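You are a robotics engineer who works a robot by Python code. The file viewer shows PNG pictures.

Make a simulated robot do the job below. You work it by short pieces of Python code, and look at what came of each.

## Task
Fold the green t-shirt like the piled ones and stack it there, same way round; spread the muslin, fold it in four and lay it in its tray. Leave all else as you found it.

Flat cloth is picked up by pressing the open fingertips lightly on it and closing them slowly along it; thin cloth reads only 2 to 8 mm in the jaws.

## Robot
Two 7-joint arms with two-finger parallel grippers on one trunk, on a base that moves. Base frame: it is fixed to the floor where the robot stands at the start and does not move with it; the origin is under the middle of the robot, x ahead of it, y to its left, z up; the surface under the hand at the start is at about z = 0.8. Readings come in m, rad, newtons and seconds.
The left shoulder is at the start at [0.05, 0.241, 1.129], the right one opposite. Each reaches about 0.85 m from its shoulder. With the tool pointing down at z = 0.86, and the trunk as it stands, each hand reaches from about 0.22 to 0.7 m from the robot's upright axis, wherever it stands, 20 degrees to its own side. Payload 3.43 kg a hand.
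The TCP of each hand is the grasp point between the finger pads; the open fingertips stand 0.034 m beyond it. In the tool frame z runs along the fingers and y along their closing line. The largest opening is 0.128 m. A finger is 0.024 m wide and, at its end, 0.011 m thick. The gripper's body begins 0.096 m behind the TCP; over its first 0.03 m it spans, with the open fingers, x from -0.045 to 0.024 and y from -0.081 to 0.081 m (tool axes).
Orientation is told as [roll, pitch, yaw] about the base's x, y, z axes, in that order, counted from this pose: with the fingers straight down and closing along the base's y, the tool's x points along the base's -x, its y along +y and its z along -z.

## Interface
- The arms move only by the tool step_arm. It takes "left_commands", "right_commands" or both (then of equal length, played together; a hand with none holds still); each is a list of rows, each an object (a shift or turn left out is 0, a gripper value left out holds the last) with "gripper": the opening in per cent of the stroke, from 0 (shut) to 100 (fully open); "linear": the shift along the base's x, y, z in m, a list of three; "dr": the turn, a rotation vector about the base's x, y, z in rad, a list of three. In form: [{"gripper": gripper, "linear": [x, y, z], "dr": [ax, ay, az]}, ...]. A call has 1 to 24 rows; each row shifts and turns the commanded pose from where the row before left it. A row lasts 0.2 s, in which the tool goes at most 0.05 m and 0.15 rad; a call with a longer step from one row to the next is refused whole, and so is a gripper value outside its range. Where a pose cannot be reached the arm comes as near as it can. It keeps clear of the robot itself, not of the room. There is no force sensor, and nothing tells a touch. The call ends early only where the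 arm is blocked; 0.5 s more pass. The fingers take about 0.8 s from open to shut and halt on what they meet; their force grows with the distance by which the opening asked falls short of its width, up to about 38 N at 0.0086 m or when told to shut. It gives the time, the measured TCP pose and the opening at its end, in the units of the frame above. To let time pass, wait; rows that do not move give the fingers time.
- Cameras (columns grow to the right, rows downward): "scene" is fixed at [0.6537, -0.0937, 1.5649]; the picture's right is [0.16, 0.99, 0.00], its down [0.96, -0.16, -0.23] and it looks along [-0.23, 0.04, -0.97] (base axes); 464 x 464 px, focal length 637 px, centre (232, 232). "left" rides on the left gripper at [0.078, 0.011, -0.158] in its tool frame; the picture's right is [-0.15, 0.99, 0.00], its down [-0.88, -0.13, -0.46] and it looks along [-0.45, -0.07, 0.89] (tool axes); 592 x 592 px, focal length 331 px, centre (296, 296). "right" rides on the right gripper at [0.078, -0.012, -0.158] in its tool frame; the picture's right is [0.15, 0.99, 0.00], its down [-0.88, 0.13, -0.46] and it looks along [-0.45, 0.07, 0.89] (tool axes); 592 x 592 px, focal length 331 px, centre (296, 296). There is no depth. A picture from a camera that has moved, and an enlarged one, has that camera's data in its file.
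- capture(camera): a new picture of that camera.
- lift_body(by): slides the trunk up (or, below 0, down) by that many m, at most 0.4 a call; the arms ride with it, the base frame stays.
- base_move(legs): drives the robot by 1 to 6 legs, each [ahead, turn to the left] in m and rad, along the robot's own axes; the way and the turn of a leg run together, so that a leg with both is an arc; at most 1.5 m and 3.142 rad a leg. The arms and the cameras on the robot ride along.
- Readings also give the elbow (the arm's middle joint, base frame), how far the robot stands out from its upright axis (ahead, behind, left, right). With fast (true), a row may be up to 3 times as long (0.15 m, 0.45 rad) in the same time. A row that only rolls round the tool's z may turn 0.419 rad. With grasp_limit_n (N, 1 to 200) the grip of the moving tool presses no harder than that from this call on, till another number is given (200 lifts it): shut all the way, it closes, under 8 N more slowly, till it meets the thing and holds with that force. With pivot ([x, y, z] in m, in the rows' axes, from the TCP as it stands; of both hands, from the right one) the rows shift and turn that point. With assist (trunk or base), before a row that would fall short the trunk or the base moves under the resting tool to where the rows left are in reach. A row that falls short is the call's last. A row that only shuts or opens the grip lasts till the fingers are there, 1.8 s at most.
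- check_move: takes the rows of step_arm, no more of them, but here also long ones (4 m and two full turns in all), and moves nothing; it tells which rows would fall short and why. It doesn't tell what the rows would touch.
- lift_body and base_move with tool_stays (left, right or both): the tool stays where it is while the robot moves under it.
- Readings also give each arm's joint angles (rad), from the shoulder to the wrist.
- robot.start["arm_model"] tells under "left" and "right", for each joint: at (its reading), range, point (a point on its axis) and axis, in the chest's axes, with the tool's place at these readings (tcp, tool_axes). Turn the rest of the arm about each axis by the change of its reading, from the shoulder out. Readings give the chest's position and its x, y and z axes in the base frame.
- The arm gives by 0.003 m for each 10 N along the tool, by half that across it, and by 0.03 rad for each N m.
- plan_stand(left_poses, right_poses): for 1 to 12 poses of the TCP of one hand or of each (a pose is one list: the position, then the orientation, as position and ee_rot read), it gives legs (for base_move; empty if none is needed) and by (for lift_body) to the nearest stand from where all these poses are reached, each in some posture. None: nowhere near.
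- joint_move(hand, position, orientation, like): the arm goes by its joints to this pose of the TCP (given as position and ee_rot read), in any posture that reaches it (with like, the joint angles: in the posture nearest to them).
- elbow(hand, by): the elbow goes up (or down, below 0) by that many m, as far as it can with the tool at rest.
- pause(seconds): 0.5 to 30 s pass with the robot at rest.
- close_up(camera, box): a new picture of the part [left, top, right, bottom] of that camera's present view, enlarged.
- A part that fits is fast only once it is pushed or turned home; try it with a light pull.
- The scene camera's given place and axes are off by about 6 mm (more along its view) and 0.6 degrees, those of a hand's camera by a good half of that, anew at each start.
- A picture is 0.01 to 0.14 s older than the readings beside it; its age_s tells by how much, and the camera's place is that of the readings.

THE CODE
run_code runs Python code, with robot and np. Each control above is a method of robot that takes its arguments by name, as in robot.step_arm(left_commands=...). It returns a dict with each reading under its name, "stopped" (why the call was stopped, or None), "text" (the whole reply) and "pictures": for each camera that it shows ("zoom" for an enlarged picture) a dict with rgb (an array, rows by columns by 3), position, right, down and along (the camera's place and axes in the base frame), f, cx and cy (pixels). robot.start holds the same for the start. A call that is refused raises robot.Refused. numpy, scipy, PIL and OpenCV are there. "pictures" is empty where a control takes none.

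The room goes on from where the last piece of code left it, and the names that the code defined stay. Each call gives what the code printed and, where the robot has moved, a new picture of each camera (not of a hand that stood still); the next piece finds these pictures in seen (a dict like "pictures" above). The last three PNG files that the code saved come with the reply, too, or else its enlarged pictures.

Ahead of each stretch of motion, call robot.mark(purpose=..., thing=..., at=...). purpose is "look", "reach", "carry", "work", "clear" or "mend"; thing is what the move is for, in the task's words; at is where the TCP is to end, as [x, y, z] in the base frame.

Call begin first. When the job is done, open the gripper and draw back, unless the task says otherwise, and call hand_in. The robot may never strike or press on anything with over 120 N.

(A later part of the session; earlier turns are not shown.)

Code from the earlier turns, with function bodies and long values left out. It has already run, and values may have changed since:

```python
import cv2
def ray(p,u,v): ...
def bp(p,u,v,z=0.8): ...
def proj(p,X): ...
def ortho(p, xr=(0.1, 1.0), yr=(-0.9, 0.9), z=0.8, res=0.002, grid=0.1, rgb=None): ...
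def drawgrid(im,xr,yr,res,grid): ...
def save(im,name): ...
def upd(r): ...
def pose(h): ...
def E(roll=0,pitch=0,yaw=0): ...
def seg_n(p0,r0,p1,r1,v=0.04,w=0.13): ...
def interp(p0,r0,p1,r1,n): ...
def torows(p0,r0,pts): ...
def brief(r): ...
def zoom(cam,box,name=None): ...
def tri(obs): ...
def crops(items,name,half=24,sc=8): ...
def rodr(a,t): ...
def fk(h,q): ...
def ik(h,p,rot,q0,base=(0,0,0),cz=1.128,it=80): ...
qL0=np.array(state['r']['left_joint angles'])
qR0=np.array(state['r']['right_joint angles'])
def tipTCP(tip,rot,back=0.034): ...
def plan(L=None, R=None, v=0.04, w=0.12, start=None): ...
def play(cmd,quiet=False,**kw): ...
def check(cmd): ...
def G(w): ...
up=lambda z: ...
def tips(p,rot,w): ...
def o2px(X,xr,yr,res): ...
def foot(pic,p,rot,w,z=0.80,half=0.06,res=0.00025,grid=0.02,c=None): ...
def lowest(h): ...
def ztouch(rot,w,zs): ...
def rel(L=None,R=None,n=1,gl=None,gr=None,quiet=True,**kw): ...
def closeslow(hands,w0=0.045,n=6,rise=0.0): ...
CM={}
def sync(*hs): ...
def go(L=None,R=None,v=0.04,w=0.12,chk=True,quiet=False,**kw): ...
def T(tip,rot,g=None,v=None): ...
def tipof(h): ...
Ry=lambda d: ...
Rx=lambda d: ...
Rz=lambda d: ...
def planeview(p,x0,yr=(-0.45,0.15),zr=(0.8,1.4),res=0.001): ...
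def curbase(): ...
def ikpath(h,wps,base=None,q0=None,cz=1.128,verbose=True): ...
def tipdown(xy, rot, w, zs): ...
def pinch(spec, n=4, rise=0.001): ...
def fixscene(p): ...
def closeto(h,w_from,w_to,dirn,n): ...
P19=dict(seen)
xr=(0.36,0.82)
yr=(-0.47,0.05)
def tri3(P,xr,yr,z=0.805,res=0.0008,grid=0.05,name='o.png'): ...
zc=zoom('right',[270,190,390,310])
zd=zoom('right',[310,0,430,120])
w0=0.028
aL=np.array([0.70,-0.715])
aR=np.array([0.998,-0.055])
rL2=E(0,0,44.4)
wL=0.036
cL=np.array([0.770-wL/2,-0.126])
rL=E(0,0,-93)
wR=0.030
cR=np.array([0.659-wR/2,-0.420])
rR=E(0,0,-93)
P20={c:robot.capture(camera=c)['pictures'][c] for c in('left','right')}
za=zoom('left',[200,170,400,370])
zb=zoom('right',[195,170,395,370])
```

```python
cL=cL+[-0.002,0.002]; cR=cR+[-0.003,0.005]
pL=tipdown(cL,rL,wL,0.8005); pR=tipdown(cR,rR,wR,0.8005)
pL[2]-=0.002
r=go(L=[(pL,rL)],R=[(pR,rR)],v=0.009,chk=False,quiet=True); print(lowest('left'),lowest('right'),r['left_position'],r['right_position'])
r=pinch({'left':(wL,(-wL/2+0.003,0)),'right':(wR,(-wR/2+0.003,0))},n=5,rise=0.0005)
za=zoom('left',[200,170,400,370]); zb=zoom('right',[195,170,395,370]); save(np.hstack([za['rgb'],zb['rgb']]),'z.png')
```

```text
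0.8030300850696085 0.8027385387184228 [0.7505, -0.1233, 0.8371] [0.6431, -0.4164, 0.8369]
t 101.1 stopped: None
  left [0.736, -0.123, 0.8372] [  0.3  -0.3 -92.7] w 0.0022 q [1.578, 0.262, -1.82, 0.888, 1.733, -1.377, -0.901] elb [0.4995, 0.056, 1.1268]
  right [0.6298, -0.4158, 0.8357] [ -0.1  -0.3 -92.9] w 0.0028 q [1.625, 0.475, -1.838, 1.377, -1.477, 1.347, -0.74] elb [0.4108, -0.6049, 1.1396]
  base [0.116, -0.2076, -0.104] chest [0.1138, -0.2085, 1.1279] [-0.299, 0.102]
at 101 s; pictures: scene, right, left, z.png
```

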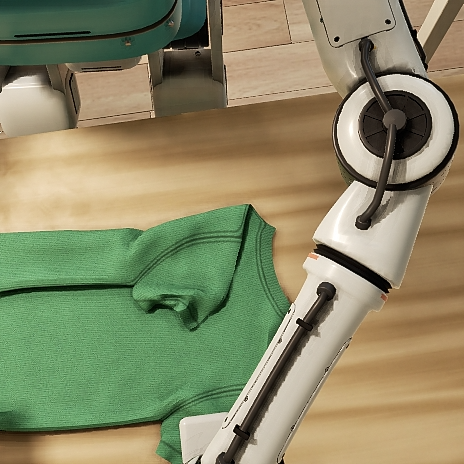

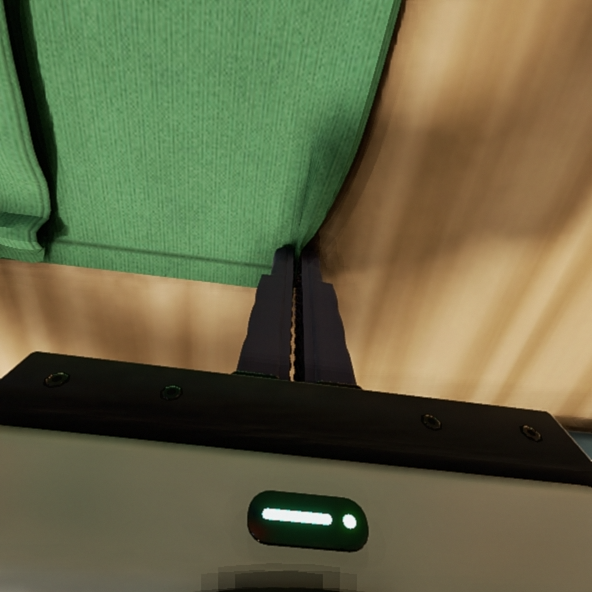

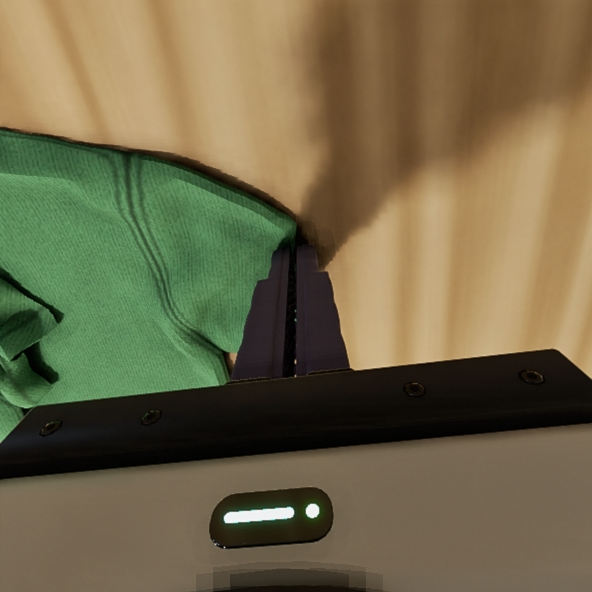

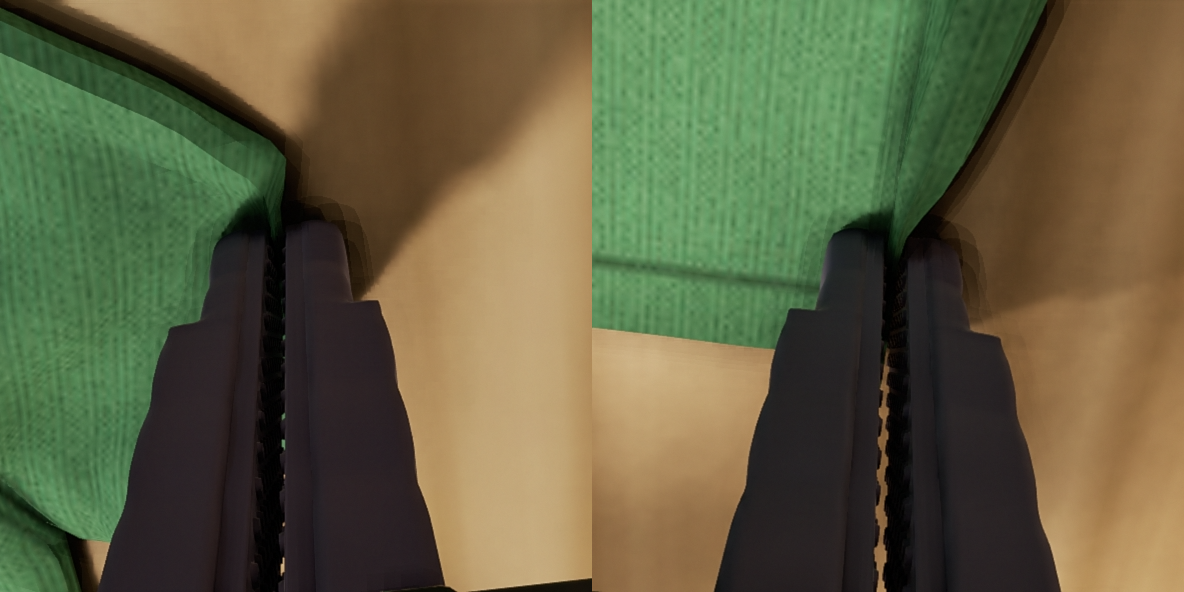

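```python
robot.mark(purpose='work',thing='the green t-shirt (fold the far side in)',at=[0.48,-0.11,0.85])
Lp=[(0.715,-0.122,0.858,-4),(0.665,-0.119,0.90,-10),(0.605,-0.116,0.912,-16),(0.545,-0.113,0.888,-22),(0.503,-0.111,0.846,-25)]
Rp=[(0.624,-0.415,0.820,-5),(0.610,-0.414,0.835,-12),(0.590,-0.413,0.842,-20),(0.570,-0.412,0.838,-28),(0.556,-0.411,0.826,-35)]
r=go(L=[T(p[:3],Ry(p[3])*rL) for p in Lp],R=[T(p[:3],Ry(p[3])*rR) for p in Rp],v=0.022)
P21={c:robot.capture(camera=c)['pictures'][c] for c in('scene','left','right')}
tri3(P21,(0.38,0.70),(-0.47,0.05),z=0.808)
```

```text
17 rows: every row is in reach
t 104.9 stopped: None
  left [0.4893, -0.1099, 0.8796] [ 24.6   0.9 -92.7] w 0.0021 q [1.824, 0.639, -1.967, 2.45, 1.098, -1.41, 0.363] elb [0.4606, 0.1675, 1.1868]
  right [0.5381, -0.411, 0.8546] [ 35.1   1.7 -92.5] w 0.0028 q [1.649, 0.827, -1.984, 2.325, -2.424, 1.241, 0.098] elb [0.336, -0.6913, 1.1381]
  base [0.116, -0.2077, -0.104] chest [0.1145, -0.2082, 1.1297] [-0.299, 0.102]
at 105 s; pictures: scene, right, left, o.png
```

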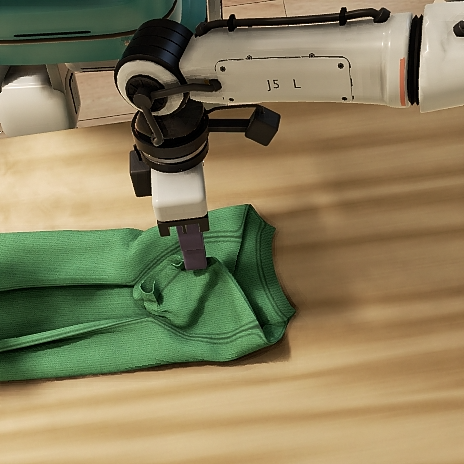

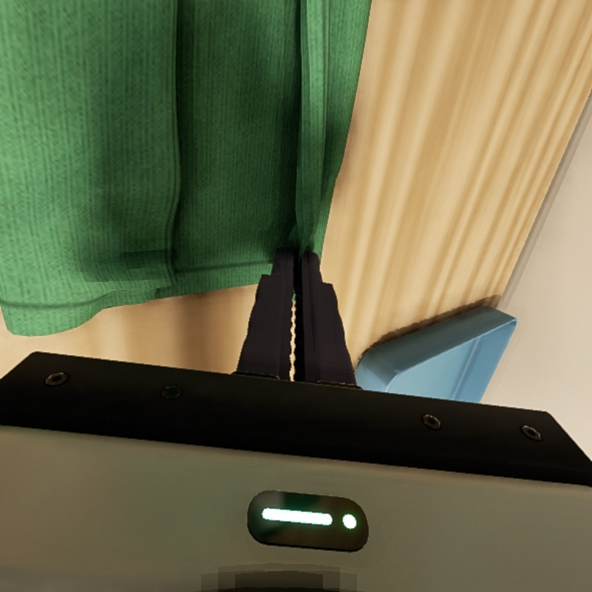

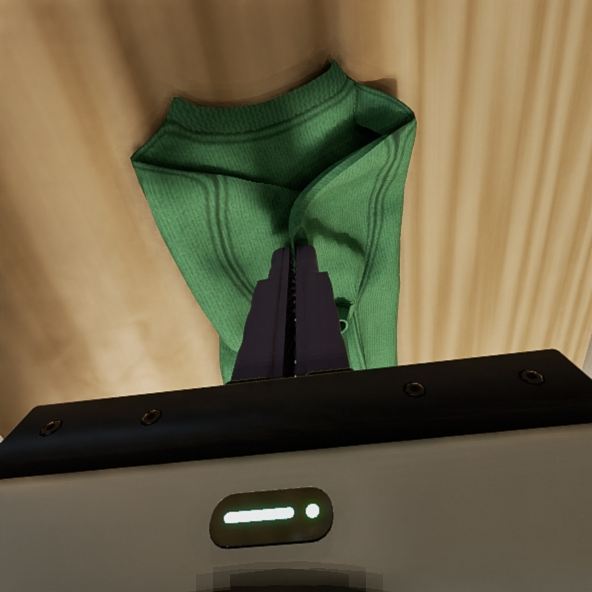

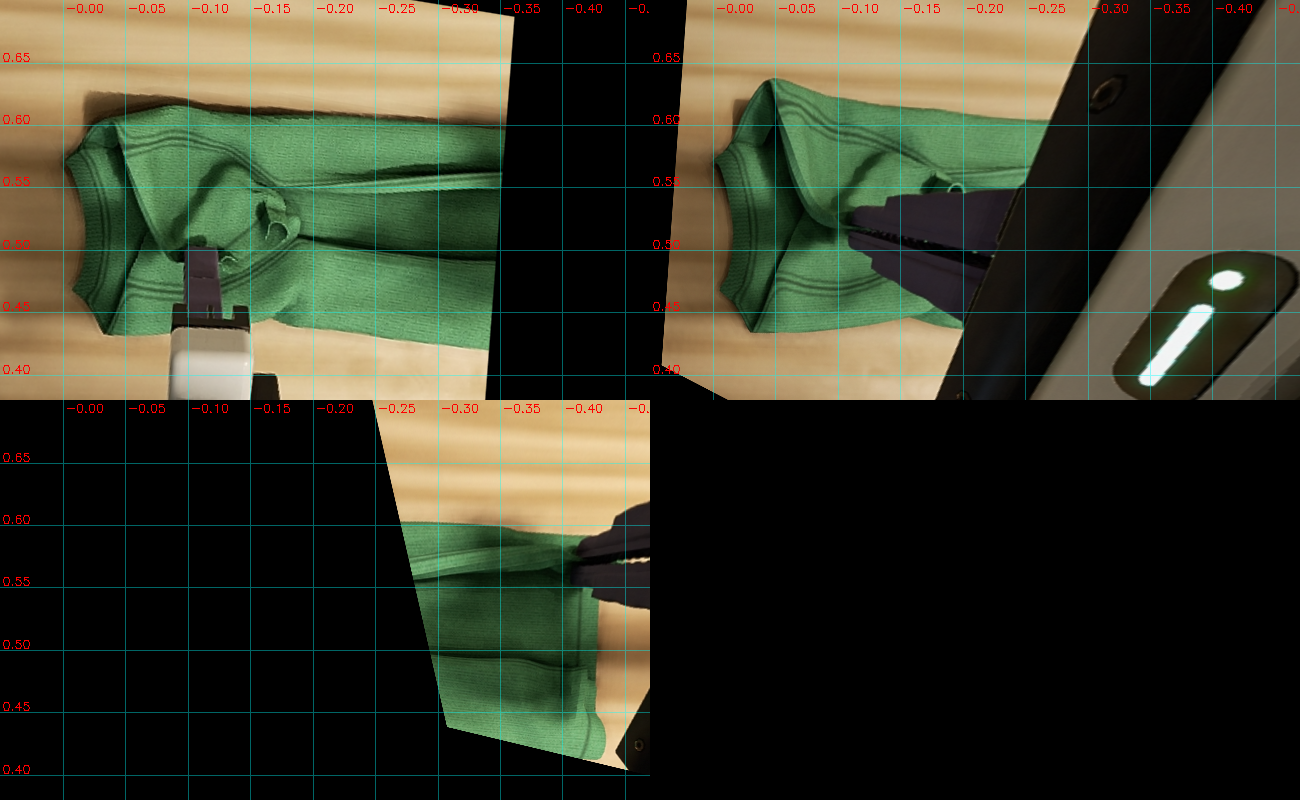

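```python
rl5=Ry(-25)*rL; rr5=Ry(-35)*rR
r=go(L=[T((0.488,-0.111,0.826),rl5)],R=[T((0.543,-0.411,0.8145),rr5)],v=0.01,chk=False,quiet=True)
robot.mark(purpose='clear',thing='the green t-shirt (far flap)',at=[0.45,-0.11,0.90])
r=go(L=[T((0.485,-0.111,0.827),rl5,G(0.010)),T((0.481,-0.111,0.829),Ry(-22)*rL,G(0.02)),T((0.462,-0.111,0.828),Ry(-12)*rL,G(0.02))],
     R=[T((0.540,-0.411,0.816),rr5,G(0.010)),T((0.536,-0.411,0.819),Ry(-30)*rR,G(0.02)),T((0.515,-0.411,0.817),Ry(-15)*rR,G(0.02))],v=0.012,chk=False,quiet=True)
r=go(L=[T((0.455,-0.10,0.88),Ry(-8)*rL)],R=[T((0.51,-0.42,0.875),Ry(-8)*rR)],v=0.025)
P22={c:robot.capture(camera=c)['pictures'][c] for c in('scene','left','right')}
tri3(P22,(0.38,0.70),(-0.47,0.05),z=0.808)
```

```text
3 rows: every row is in reach
t 109.4 stopped: None
  left [0.4501, -0.0994, 0.9165] [  8.1   0.3 -92.9] w 0.0202 q [1.911, 0.74, -1.822, 2.388, 1.59, -1.396, 0.11] elb [0.4384, 0.1967, 1.2046]
  right [0.5069, -0.4188, 0.9104] [  8.3   0.5 -92.9] w 0.0203 q [1.841, 0.805, -1.829, 2.112, -1.578, 1.368, -0.328] elb [0.3351, -0.6853, 1.1871]
  base [0.116, -0.2076, -0.104] chest [0.1144, -0.2079, 1.1273] [-0.299, 0.102]
at 109 s; pictures: scene, right, left, o.png
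```

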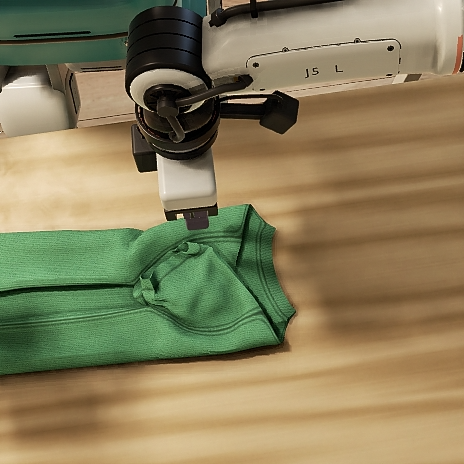

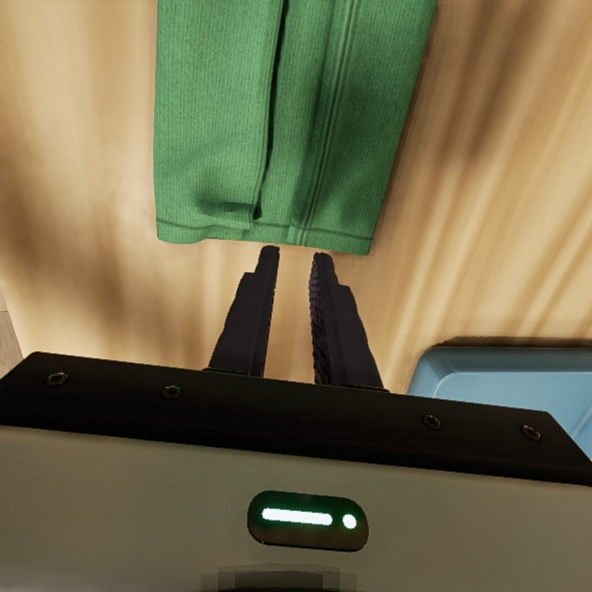

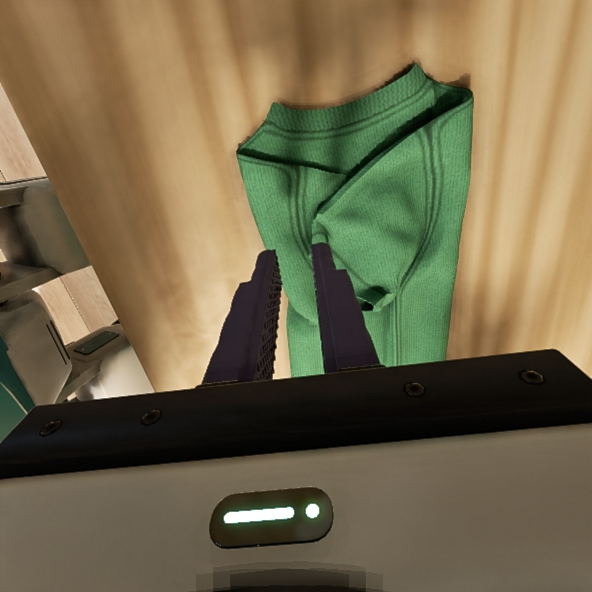

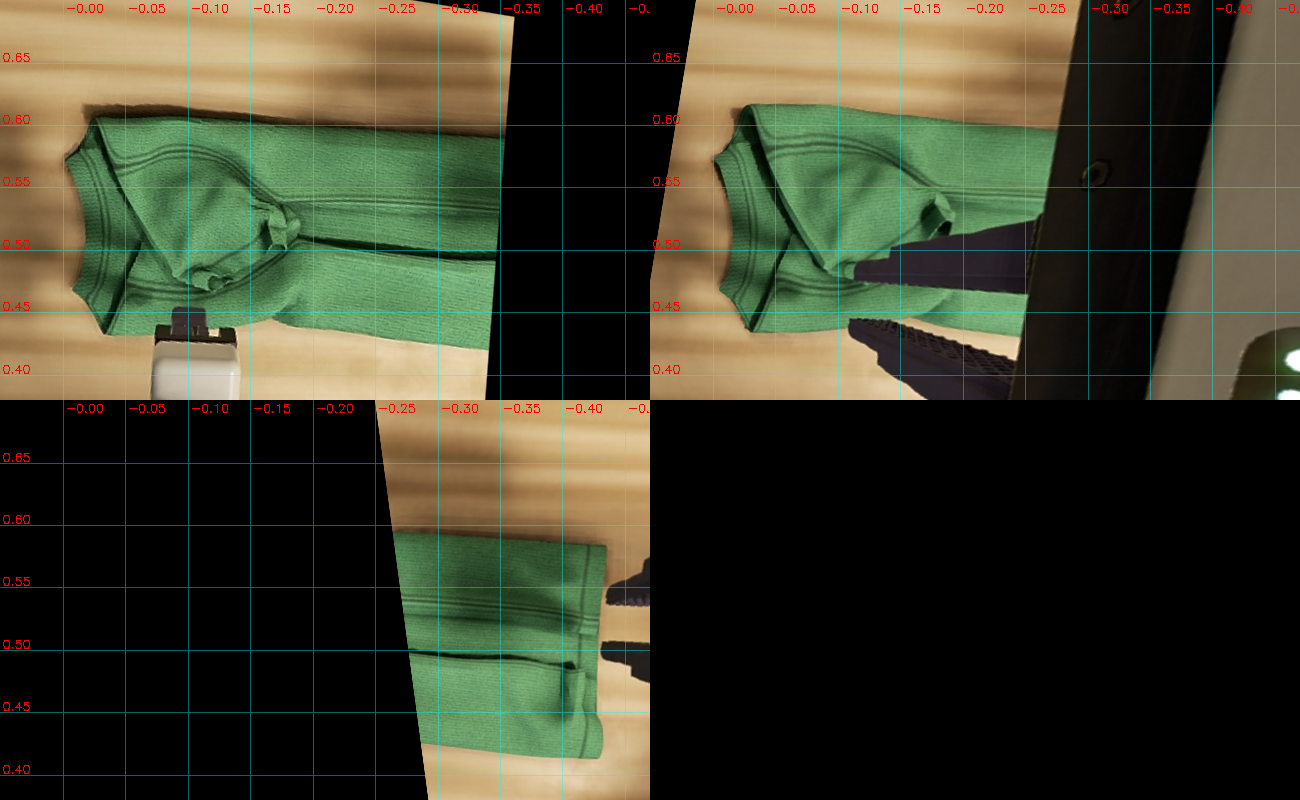

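```python
za=zoom('scene',[115,190,305,380]); zb=zoom('left',[230,50,490,330]); save(np.hstack([cv2.resize(za['rgb'],(592,592)),cv2.resize(zb['rgb'],(550,592))]),'z1.png')
zc=zoom('right',[140,90,400,290],'z2.png')
S=fixscene(P22['scene'])
print('far shoulder loop',tri([(S,283,343),(P22['left'],472,93)]))
print('near shoulder',tri([(S,249,204),(P22['left'],237,151)]))
print('collar',tri([(S,296,313),(P22['left'],416,63)]))
print('cuff curl',tri([(S,143,279),(P22['left'],362,298)]))
```

```text
far shoulder loop (array([ 0.6071, -0.0257,  0.8224]), [[-1.3, -0.0], [0.5, -2.4]])
near shoulder (array([ 0.4348, -0.0321,  0.8105]), [[1.8, 0.4], [-0.4, 3.3]])
collar (array([ 0.5744, -0.0009,  0.8059]), [[0.2, -0.1], [0.0, 0.5]])
cuff curl (array([ 0.5093, -0.1718,  0.819 ]), [[2.0, 1.5], [-1.8, 2.8]])
at 109 s; pictures: z1.png, z2.png
```

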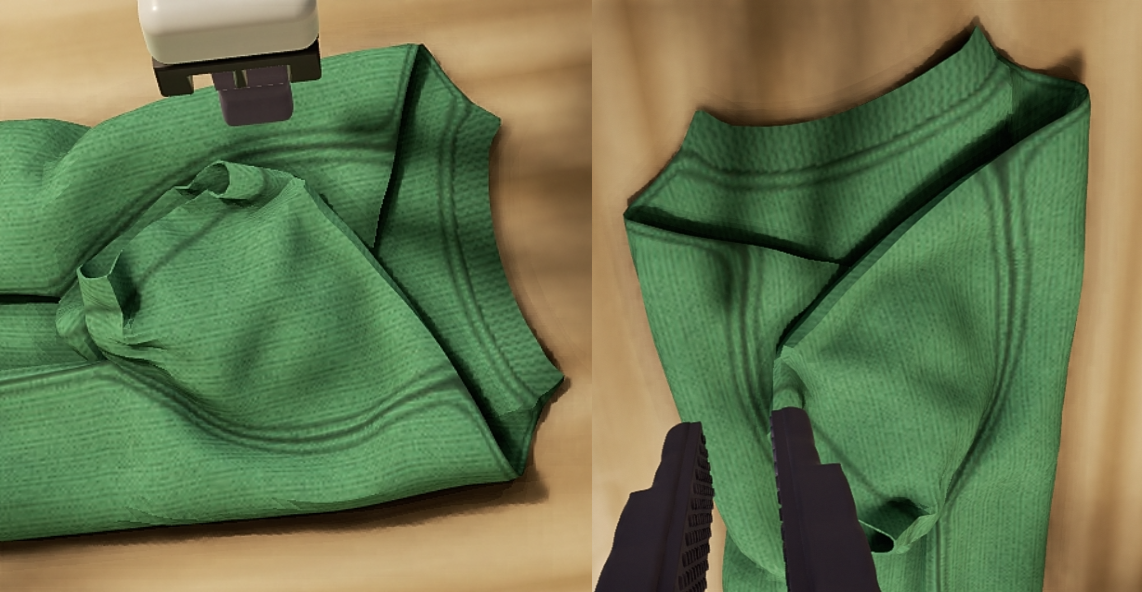

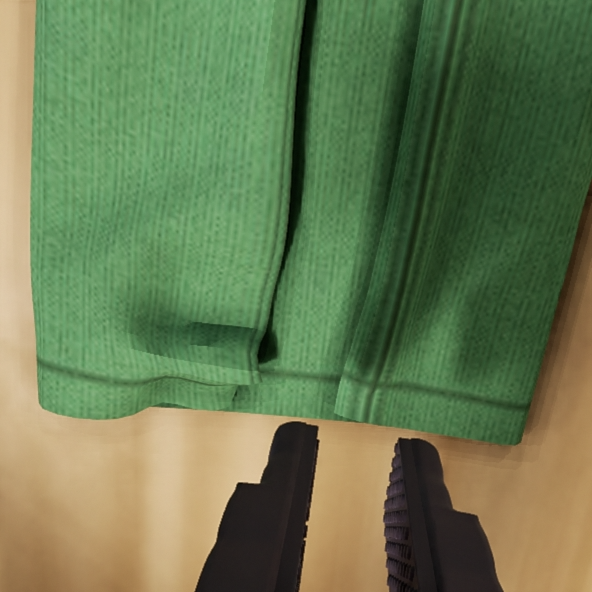

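```python
bx,by,_=curbase()
def show(h,wps,base,q0): 
    o=ikpath(h,wps,base=base,q0=q0,verbose=False); return ' | '.join('e%.3f q2 %.2f q4 %.2f q6 %.2f q7 %.2f'%(e,q[1],q[3],q[5],q[6]) for q,e,W in o)
for hd in(-6,-14):
    b=(bx,by,np.radians(hd)); print('hem',hd)
    print(' L',show('left',[T((0.432,-0.413,0.80),E(0,-12,-3)),T((0.44,-0.23,0.99),E(0,-12,-3))],b,qL0))
    print(' R',show('right',[T((0.567,-0.42,0.80),E(0,0,-3)),T((0.578,-0.23,0.99),E(0,0,-3))],b,qR0))
for hd in(10,18,25):
    b=(bx,by,np.radians(hd)); print('collar',hd)
    print(' L',show('left',[T((0.44,-0.23,0.99),E(0,-12,-3)),T((0.452,-0.04,0.81),E(0,-12,-3)),T((0.452,-0.04,0.81),Rx(-25)*E(0,-12,-3))],b,qL0))
    print(' R',show('right',[T((0.578,-0.23,0.99),E(0,0,-3)),T((0.588,-0.04,0.81),E(0,0,-3)),T((0.588,-0.04,0.81),Rx(-25)*E(0,0,-3))],b,qR0))
for b in((0.09,by,np.radians(-55)),(0.09,by,np.radians(-70)),(0.09,-0.35,np.radians(-60)),(0.09,-0.45,np.radians(-60)),(0.09,-0.45,np.radians(-45))):
    print('pile',b)
    print(' L',show('left',[T((0.5,-0.5,1.05),E(0,-10,-90)),T((0.52,-0.90,1.05),Rx(-35)*E(0,0,-186)),T((0.54,-0.70,0.85),Rx(-35)*E(0,0,-186))],b,qL0))
    print(' R',show('right',[T((0.4,-0.6,1.05),E(0,-10,-90)),T((0.385,-0.885,1.05),Rx(-35)*E(0,12,-186)),T((0.405,-0.685,0.85),Rx(-35)*E(0,12,-186))],b,qR0))
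```

```text
hem -6
 L e0.000 q2 -0.39 q4 1.47 q6 -1.28 q7 1.92 | e0.000 q2 0.27 q4 2.08 q6 -1.52 q7 1.85
 R e0.000 q2 0.65 q4 1.70 q6 1.45 q7 -2.14 | e0.000 q2 0.08 q4 1.30 q6 1.76 q7 -1.94
hem -14
 L e0.000 q2 -0.25 q4 1.59 q6 -1.29 q7 2.04 | e0.000 q2 0.40 q4 2.18 q6 -1.54 q7 1.95
 R e0.000 q2 0.43 q4 1.53 q6 1.46 q7 -2.23 | e0.000 q2 -0.12 q4 1.11 q6 1.76 q7 -2.07
collar 10
 L e0.000 q2 0.02 q4 1.87 q6 -1.43 q7 1.61 | e0.000 q2 0.58 q4 2.29 q6 -1.15 q7 1.53 | e0.000 q2 1.01 q4 2.29 q6 -0.73 q7 1.11
 R e0.000 q2 0.48 q4 1.64 q6 1.77 q7 -1.73 | e0.000 q2 -0.13 q4 1.01 q6 1.47 q7 -1.77 | e0.040 q2 -0.40 q4 0.66 q6 1.81 q7 -1.87
collar 18
 L e0.000 q2 -0.10 q4 1.77 q6 -1.41 q7 1.50 | e0.000 q2 0.41 q4 2.16 q6 -1.11 q7 1.42 | e0.000 q2 0.80 q4 2.17 q6 -0.73 q7 1.01
 R e0.000 q2 0.68 q4 1.79 q6 1.79 q7 -1.63 | e0.000 q2 0.09 q4 1.23 q6 1.47 q7 -1.63 | e0.007 q2 -0.40 q4 0.47 q6 1.86 q7 -1.92
collar 25
 L e0.000 q2 -0.20 q4 1.69 q6 -1.40 q7 1.41 | e0.000 q2 0.28 q4 2.06 q6 -1.08 q7 1.32 | e0.000 q2 0.64 q4 2.05 q6 -0.75 q7 0.91
 R e0.000 q2 0.86 q4 1.91 q6 1.81 q7 -1.57 | e0.000 q2 0.28 q4 1.40 q6 1.47 q7 -1.53 | e0.000 q2 -0.19 q4 0.73 q6 1.81 q7 -1.75
pile (0.09, -0.2079, np.float64(-0.9599310885968813))
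 L e0.000 q2 0.73 q4 1.70 q6 -1.63 q7 0.39 | e0.060 q2 -0.28 q4 0.03 q6 -1.09 q7 -1.99 | e0.091 q2 -0.10 q4 0.03 q6 -1.22 q7 -2.26
 R e0.000 q2 -0.04 q4 1.10 q6 1.83 q7 -1.38 | e0.000 q2 0.26 q4 1.04 q6 1.39 q7 -0.12 | e0.000 q2 0.12 q4 1.59 q6 1.46 q7 0.66
pile (0.09, -0.2079, np.float64(-1.2217304763960306))
 L e0.000 q2 1.11 q4 1.95 q6 -1.74 q7 0.52 | e0.006 q2 0.03 q4 0.13 q6 -1.20 q7 -1.93 | e0.000 q2 0.99 q4 1.71 q6 -0.89 q7 -1.19
 R e0.008 q2 -0.40 q4 0.74 q6 1.72 q7 -1.64 | e0.000 q2 -0.37 q4 0.24 q6 1.21 q7 -0.52 | e0.000 q2 -0.28 q4 1.30 q6 1.16 q7 0.57
pile (0.09, -0.35, np.float64(-1.0471975511965976))
 L e0.000 q2 1.27 q4 2.19 q6 -1.79 q7 0.48 | e0.000 q2 0.45 q4 1.17 q6 -1.18 q7 -1.45 | e0.000 q2 1.13 q4 2.04 q6 -0.84 q7 -1.15
 R e0.000 q2 -0.31 q4 1.18 q6 1.80 q7 -1.10 | e0.000 q2 0.12 q4 1.40 q6 1.46 q7 0.27 | e0.000 q2 -0.28 q4 1.63 q6 1.49 q7 0.98
pile (0.09, -0.45, np.float64(-1.0471975511965976))
 L e0.000 q2 1.57 q4 2.36 q6 -1.99 q7 0.43 | e0.000 q2 0.77 q4 1.64 q6 -1.17 q7 -1.28 | e0.000 q2 1.49 q4 2.31 q6 -0.82 q7 -1.25
 R e0.013 q2 -0.40 q4 1.26 q6 1.57 q7 -0.98 | e0.000 q2 -0.12 q4 1.58 q6 1.11 q7 0.48 | e0.007 q2 -0.40 q4 1.63 q6 2.01 q7 0.84
pile (0.09, -0.45, np.float64(-0.7853981633974483))
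 L e0.000 q2 1.23 q4 2.21 q6 -1.75 q7 0.29 | e0.000 q2 0.36 q4 1.32 q6 -1.17 q7 -1.45 | e0.000 q2 1.04 q4 2.09 q6 -0.83 q7 -1.31
 R e0.000 q2 -0.23 q4 1.39 q6 1.79 q7 -0.70 | e0.000 q2 0.31 q4 1.83 q6 1.58 q7 0.69 | e0.000 q2 -0.35 q4 1.76 q6 1.55 q7 1.35
at 109 s; pictures: none, as the robot has not moved
```

```python
w0=0.034
ud=np.array([0.05,0.999])           # along the strip towards the collar
rL=E(0,-12,-3); rR=E(0,0,-3)
cL=np.array([0.432,-0.426])+ud*(0.006+w0/2); cR=np.array([0.568,-0.432])+ud*(0.006+w0/2)
sync()
WL=[(tipdown([0.44,-0.27],E(0,-10,-45),w0,0.885),E(0,-10,-45),G(w0)),(tipdown(cL,rL,w0,0.85),rL),(tipdown(cL,rL,w0,0.828),rL,None,0.02)]
WR=[(tipdown([0.57,-0.43],E(0,0,-45),w0,0.875),E(0,0,-45),G(w0)),(tipdown(cR,rR,w0,0.85),rR),(tipdown(cR,rR,w0,0.828),rR,None,0.02)]
check(plan(L=WL+[(tipdown(cL+ud*0.017,rL,w0,0.80),rL)],R=WR+[(tipdown(cR+ud*0.017,rR,w0,0.80),rR)],start=CM,w=0.14))
```

```text
16 rows: every row is in reach
at 109 s; pictures: scene
```

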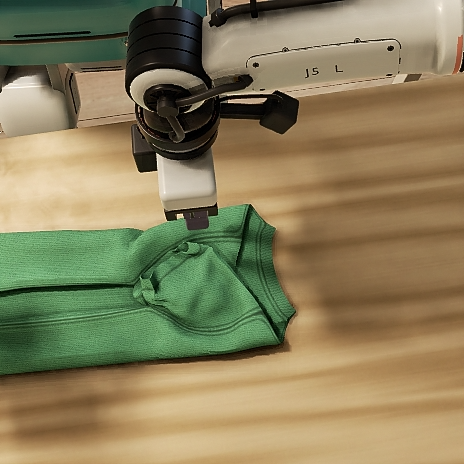

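```python
robot.mark(purpose='reach',thing='the green t-shirt (both hem corners)',at=[0.426,-0.403,0.836])
r=go(L=WL,R=WR,w=0.14,chk=False)
P23={c:robot.capture(camera=c)['pictures'][c] for c in('left','right')}
save(np.hstack([foot(P23['left'],tipdown(cL,rL,w0,0.804),rL,w0,z=0.808),foot(P23['right'],tipdown(cR,rR,w0,0.804),rR,w0,z=0.808)]),'f.png')
print(tipdown(cL,rL,w0,0.828),tipdown(cR,rR,w0,0.828))
```

```text
t 113.3 stopped: None
  left [0.4272, -0.4036, 0.8621] [  0.1 -12.   -2.8] w 0.0347 q [1.553, -0.305, -1.669, 1.52, 1.361, -1.545, 1.897] elb [0.465, -0.1129, 1.1195]
  right [0.5681, -0.4094, 0.8583] [-0.5 -0.1 -3.2] w 0.0342 q [1.681, 0.604, -1.817, 1.698, -1.508, 1.384, -2.117] elb [0.3845, -0.6416, 1.1529]
  base [0.116, -0.2076, -0.104] chest [0.1144, -0.2078, 1.1269] [-0.299, 0.102]
[ 0.42609069 -0.40265304  0.86375196] [ 0.56915  -0.409023  0.862   ]
at 113 s; pictures: scene, right, left, f.png
```

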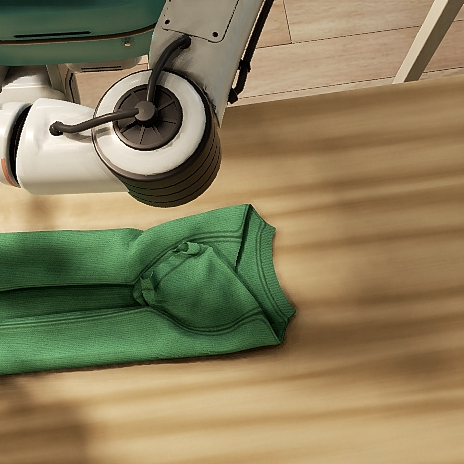

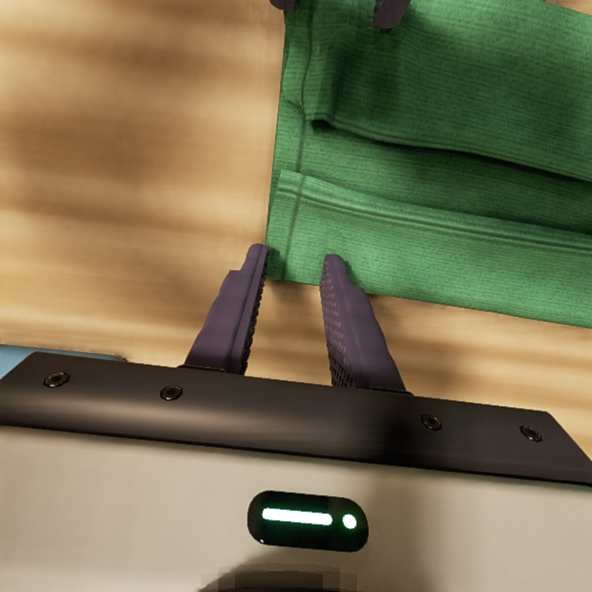

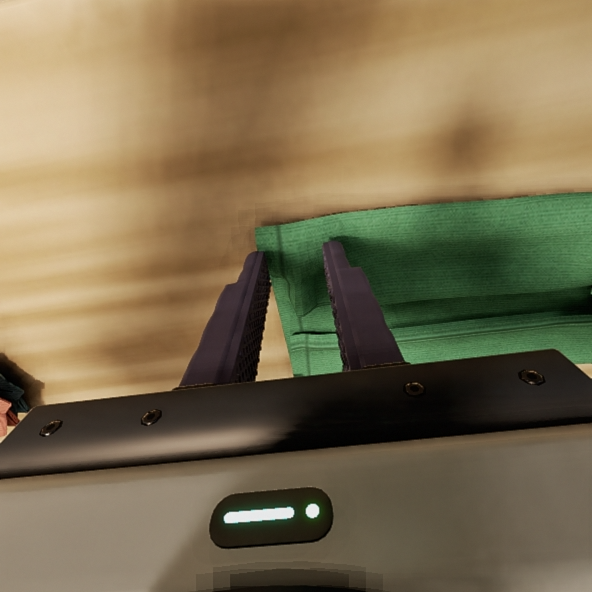

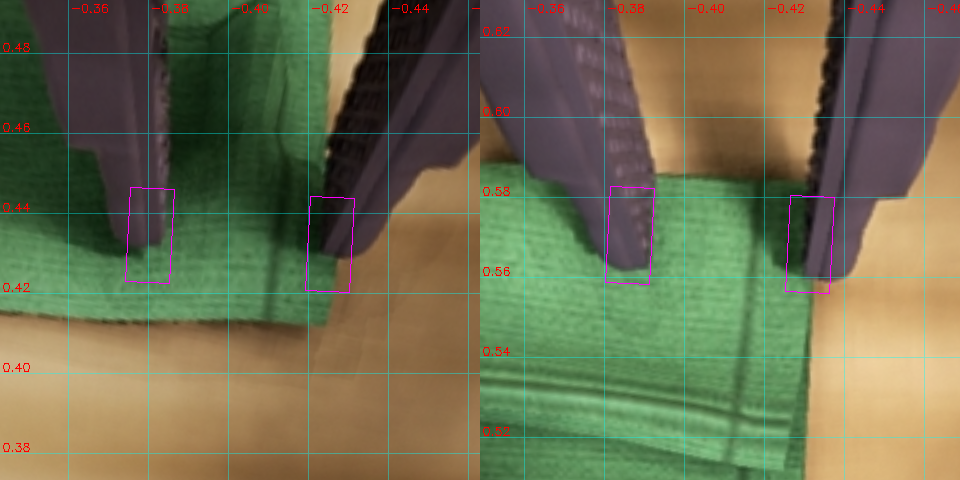

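```python
sync()
cL=cL+[-0.002,0.002]; cR=cR+[0.0,0.002]
r=go(L=[(tipdown(cL,rL,w0,0.802),rL)],R=[(tipdown(cR,rR,w0,0.802),rR)],v=0.009,chk=False,quiet=True); print(lowest('left'),lowest('right'),r['left_position'],r['right_position'])
r=rel([0,0,-0.0015],[0,0,-0.0015]); print(lowest('left'),lowest('right'))
for h in CM: CM[h]=(CM[h][0]+[0,0,-0.0015],CM[h][1])
```

```text
0.8034118476785181 0.8061360701849405 [0.4247, -0.3989, 0.8393] [0.5698, -0.4074, 0.8402]
0.8030026091322389 0.8045360701849406
at 115 s; pictures: scene, right, left
```

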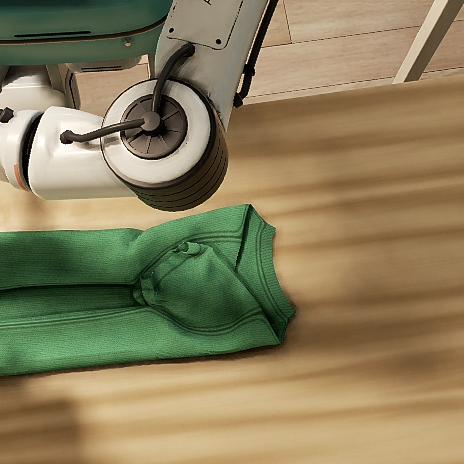

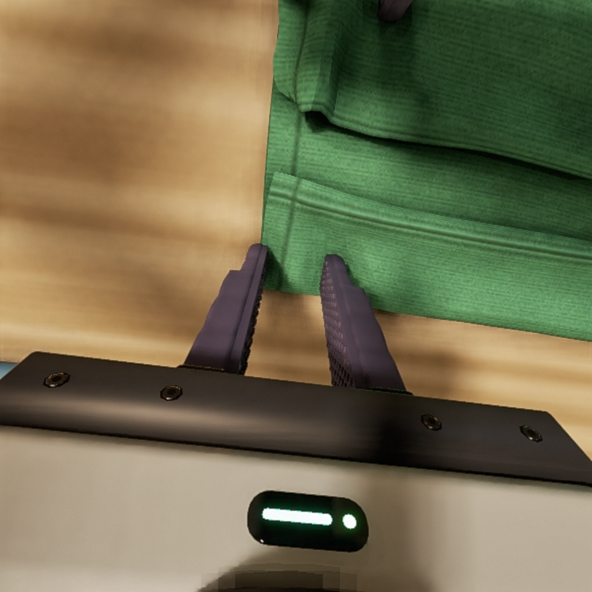

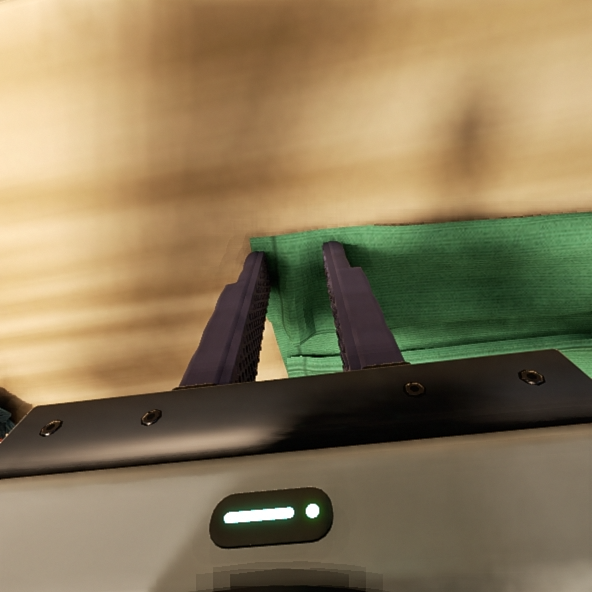

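```python
r=rel(None,[0,0,-0.0035]); print(lowest('left'),lowest('right'))
sh=ud*(w0/2-0.003)
r=pinch({'left':(w0,sh),'right':(w0,sh)},n=5,rise=0.0005)
sync(); tl=tipof('left'); tr=tipof('right'); print(tl,tr)
robot.mark(purpose='work',thing='the green t-shirt (fold the hem up to the collar)',at=[0.445,-0.06,0.85])
if r['left_width']>0.002 and r['right_width']>0.002:
    r=go(L=[T(tl+[0.001,0.006,0.03],rL),T(tl+[0.002,0.035,0.085],rL)],R=[T(tr+[0.001,0.006,0.032],rR),T(tr+[0.002,0.035,0.087],rR)],v=0.018)
za=zoom('left',[170,140,430,400]); zb=zoom('right',[165,140,425,400]); save(np.hstack([za['rgb'],zb['rgb']]),'z.png')
```

```text
0.8030301804968887 0.8051123426048328
t 116.8 stopped: None
  left [0.424, -0.386, 0.8379] [ -0.7 -12.1  -3. ] w 0.0069 q [1.515, -0.246, -1.712, 1.611, 1.309, -1.508, 1.937] elb [0.4704, -0.0998, 1.1104]
  right [0.5705, -0.3958, 0.8387] [ 0.1 -0.2 -2.8] w 0.0065 q [1.632, 0.562, -1.824, 1.67, -1.541, 1.344, -2.101] elb [0.3921, -0.6289, 1.1393]
  base [0.116, -0.2077, -0.104] chest [0.1134, -0.206, 1.1281] [-0.299, 0.102]
[ 0.43112088 -0.38681321  0.804664  ] [ 0.57060521 -0.39573708  0.80470022]
6 rows: every row is in reach
t 118.6 stopped: None
  left [0.4284, -0.3507, 0.9235] [  0.5 -11.8  -3.3] w 0.0068 q [1.637, -0.138, -1.539, 1.749, 1.449, -1.662, 1.929] elb [0.4848, -0.0683, 1.147]
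  right [0.5733, -0.3584, 0.922] [ 0.   0.1 -2.7] w 0.0034 q [1.77, 0.478, -1.74, 1.639, -1.398, 1.484, -2.061] elb [0.4033, -0.6039, 1.1843]
  base [0.116, -0.2076, -0.104] chest [0.1143, -0.2074, 1.1296] [-0.299, 0.102]
at 119 s; pictures: scene, right, left, z.png
```

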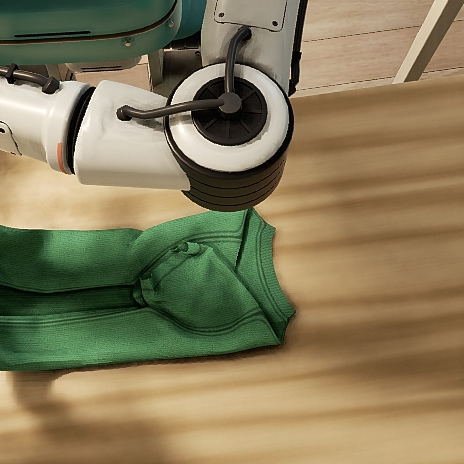

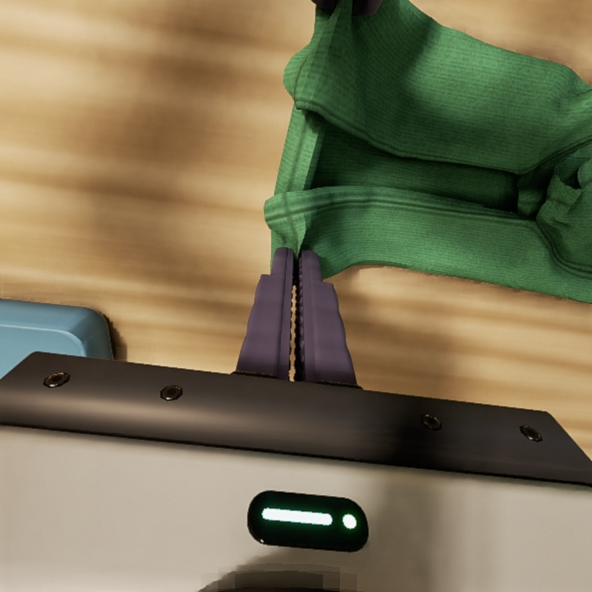

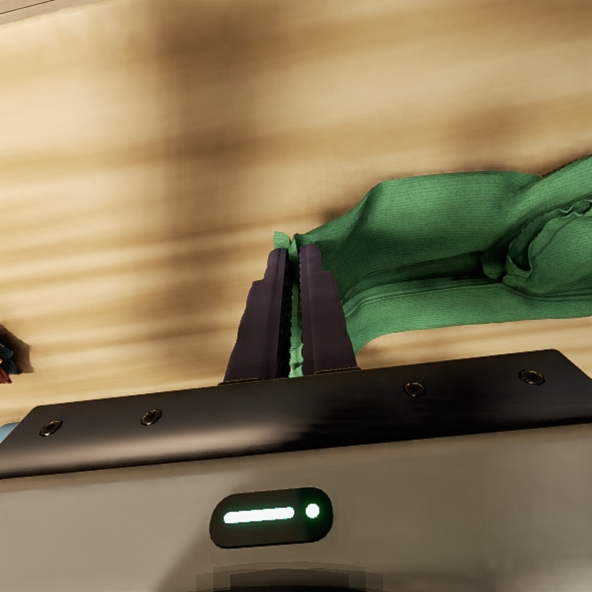

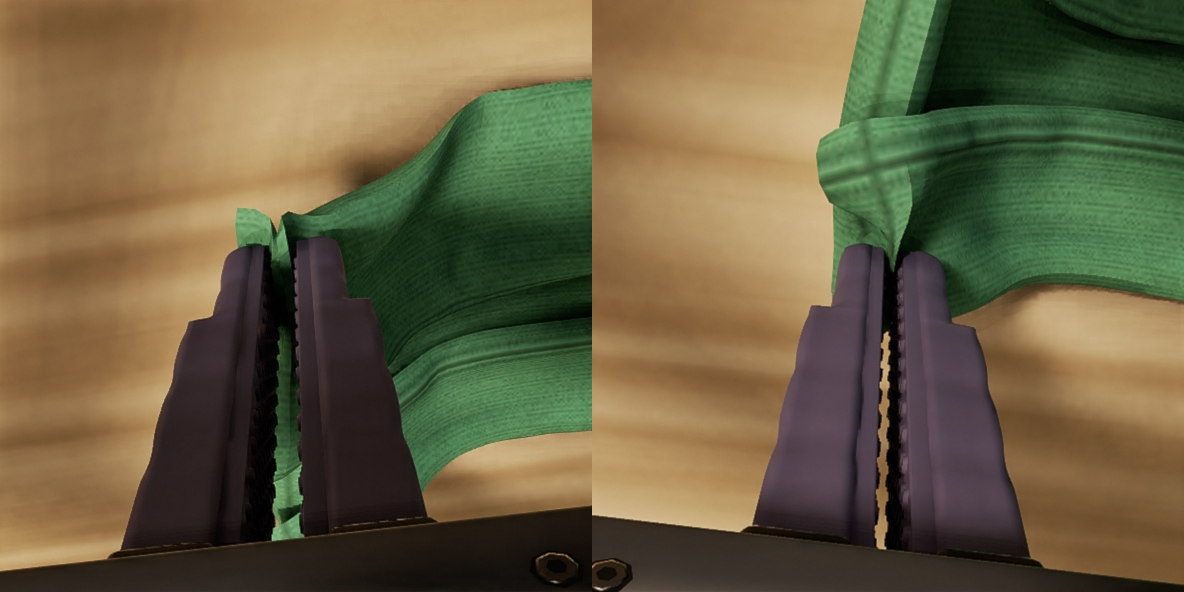

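```python
r=go(L=[T((0.436,-0.30,0.94),rL),T((0.440,-0.235,0.958),rL)],R=[T((0.577,-0.308,0.944),rR),T((0.581,-0.241,0.964),rR)],v=0.022)
r=upd(robot.base_move(legs=[[-0.015,0.42]],tool_stays='both')); brief(r); print(r['text'][:200])
```

```text
8 rows: every row is in reach
t 120.6 stopped: None
  left [0.4327, -0.234, 0.9919] [  0.3 -11.8  -3.3] w 0.0068 q [1.794, 0.23, -1.422, 2.101, 1.667, -1.71, 1.927] elb [0.4942, 0.0447, 1.1999]
  right [0.5798, -0.24, 0.9922] [ 0.   0.  -2.8] w 0.0034 q [1.857, 0.12, -1.644, 1.358, -1.285, 1.593, -1.97] elb [0.4356, -0.502, 1.2178]
  base [0.116, -0.2076, -0.104] chest [0.1142, -0.2075, 1.13] [-0.299, 0.102]
t 124.7 stopped: None
  left [0.4305, -0.2374, 0.9913] [  0.5 -11.7  -3.5] w 0.0068 q [1.784, -0.148, -1.419, 1.744, 1.595, -1.653, 1.534] elb [0.3759, 0.0628, 1.1934]
  right [0.5792, -0.2416, 0.9908] [-0.1  0.1 -3. ] w 0.0034 q [1.93, 0.709, -1.717, 1.78, -1.286, 1.602, -1.726] elb [0.4988, -0.5318, 1.2117]
  base [0.0975, -0.208, 0.305] chest [0.0986, -0.2089, 1.1269] [-0.298, 0.103]
t: 124.7
left_position: [0.4305, -0.2374, 0.9913]
left_ee_rot: [0.008, -0.204, -0.061]
left_width: 0.0068
left_joint angles: [1.784, -0.148, -1.419, 1.744, 1.595, -1.653, 1.534]
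left_elbow: [0.3759, 0
at 125 s; pictures: scene, right, left
```

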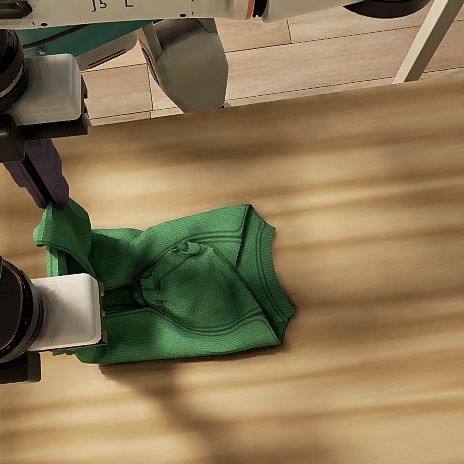

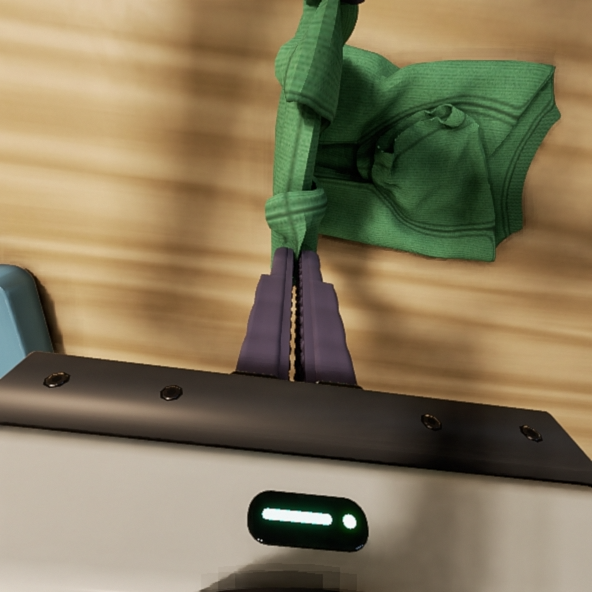

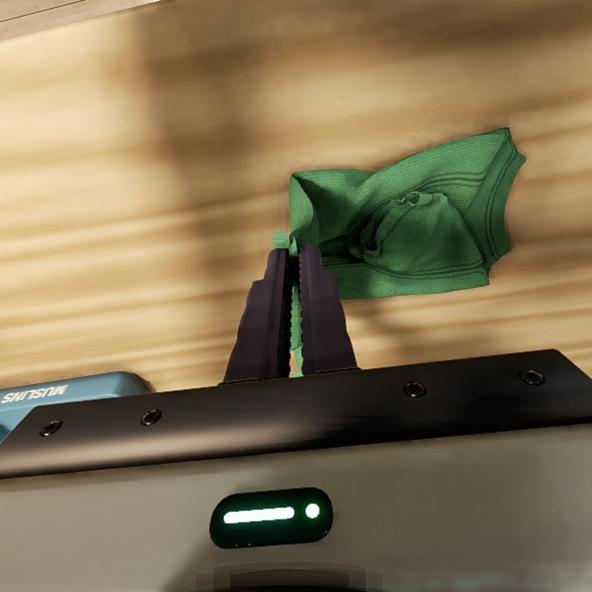

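```python
sync()
r=go(L=[T((0.444,-0.165,0.942),Rx(-6)*rL),T((0.448,-0.105,0.902),Rx(-13)*rL),T((0.451,-0.070,0.845),Rx(-18)*rL)],
     R=[T((0.584,-0.170,0.946),Rx(-6)*rR),T((0.587,-0.108,0.905),Rx(-13)*rR),T((0.590,-0.071,0.848),Rx(-18)*rR)],v=0.02)
P24={c:robot.capture(camera=c)['pictures'][c] for c in('scene','left','right')}
tri3(P24,(0.38,0.70),(-0.35,0.05),z=0.815)
```

```text
12 rows: every row is in reach
t 127.9 stopped: None
  left [0.443, -0.0617, 0.8762] [-18.3 -12.3   0.7] w 0.0063 q [1.382, 0.67, -1.484, 2.154, 1.36, -1.248, 1.152] elb [0.2611, 0.2804, 1.0796]
  right [0.5888, -0.0611, 0.8814] [-17.5  -1.1  -2.6] w 0.0034 q [1.667, -0.152, -1.861, 0.871, -1.388, 1.698, -1.796] elb [0.4885, -0.2675, 1.1502]
  base [0.0975, -0.208, 0.305] chest [0.0986, -0.2092, 1.1267] [-0.298, 0.103]
at 128 s; pictures: scene, right, left, o.png
```

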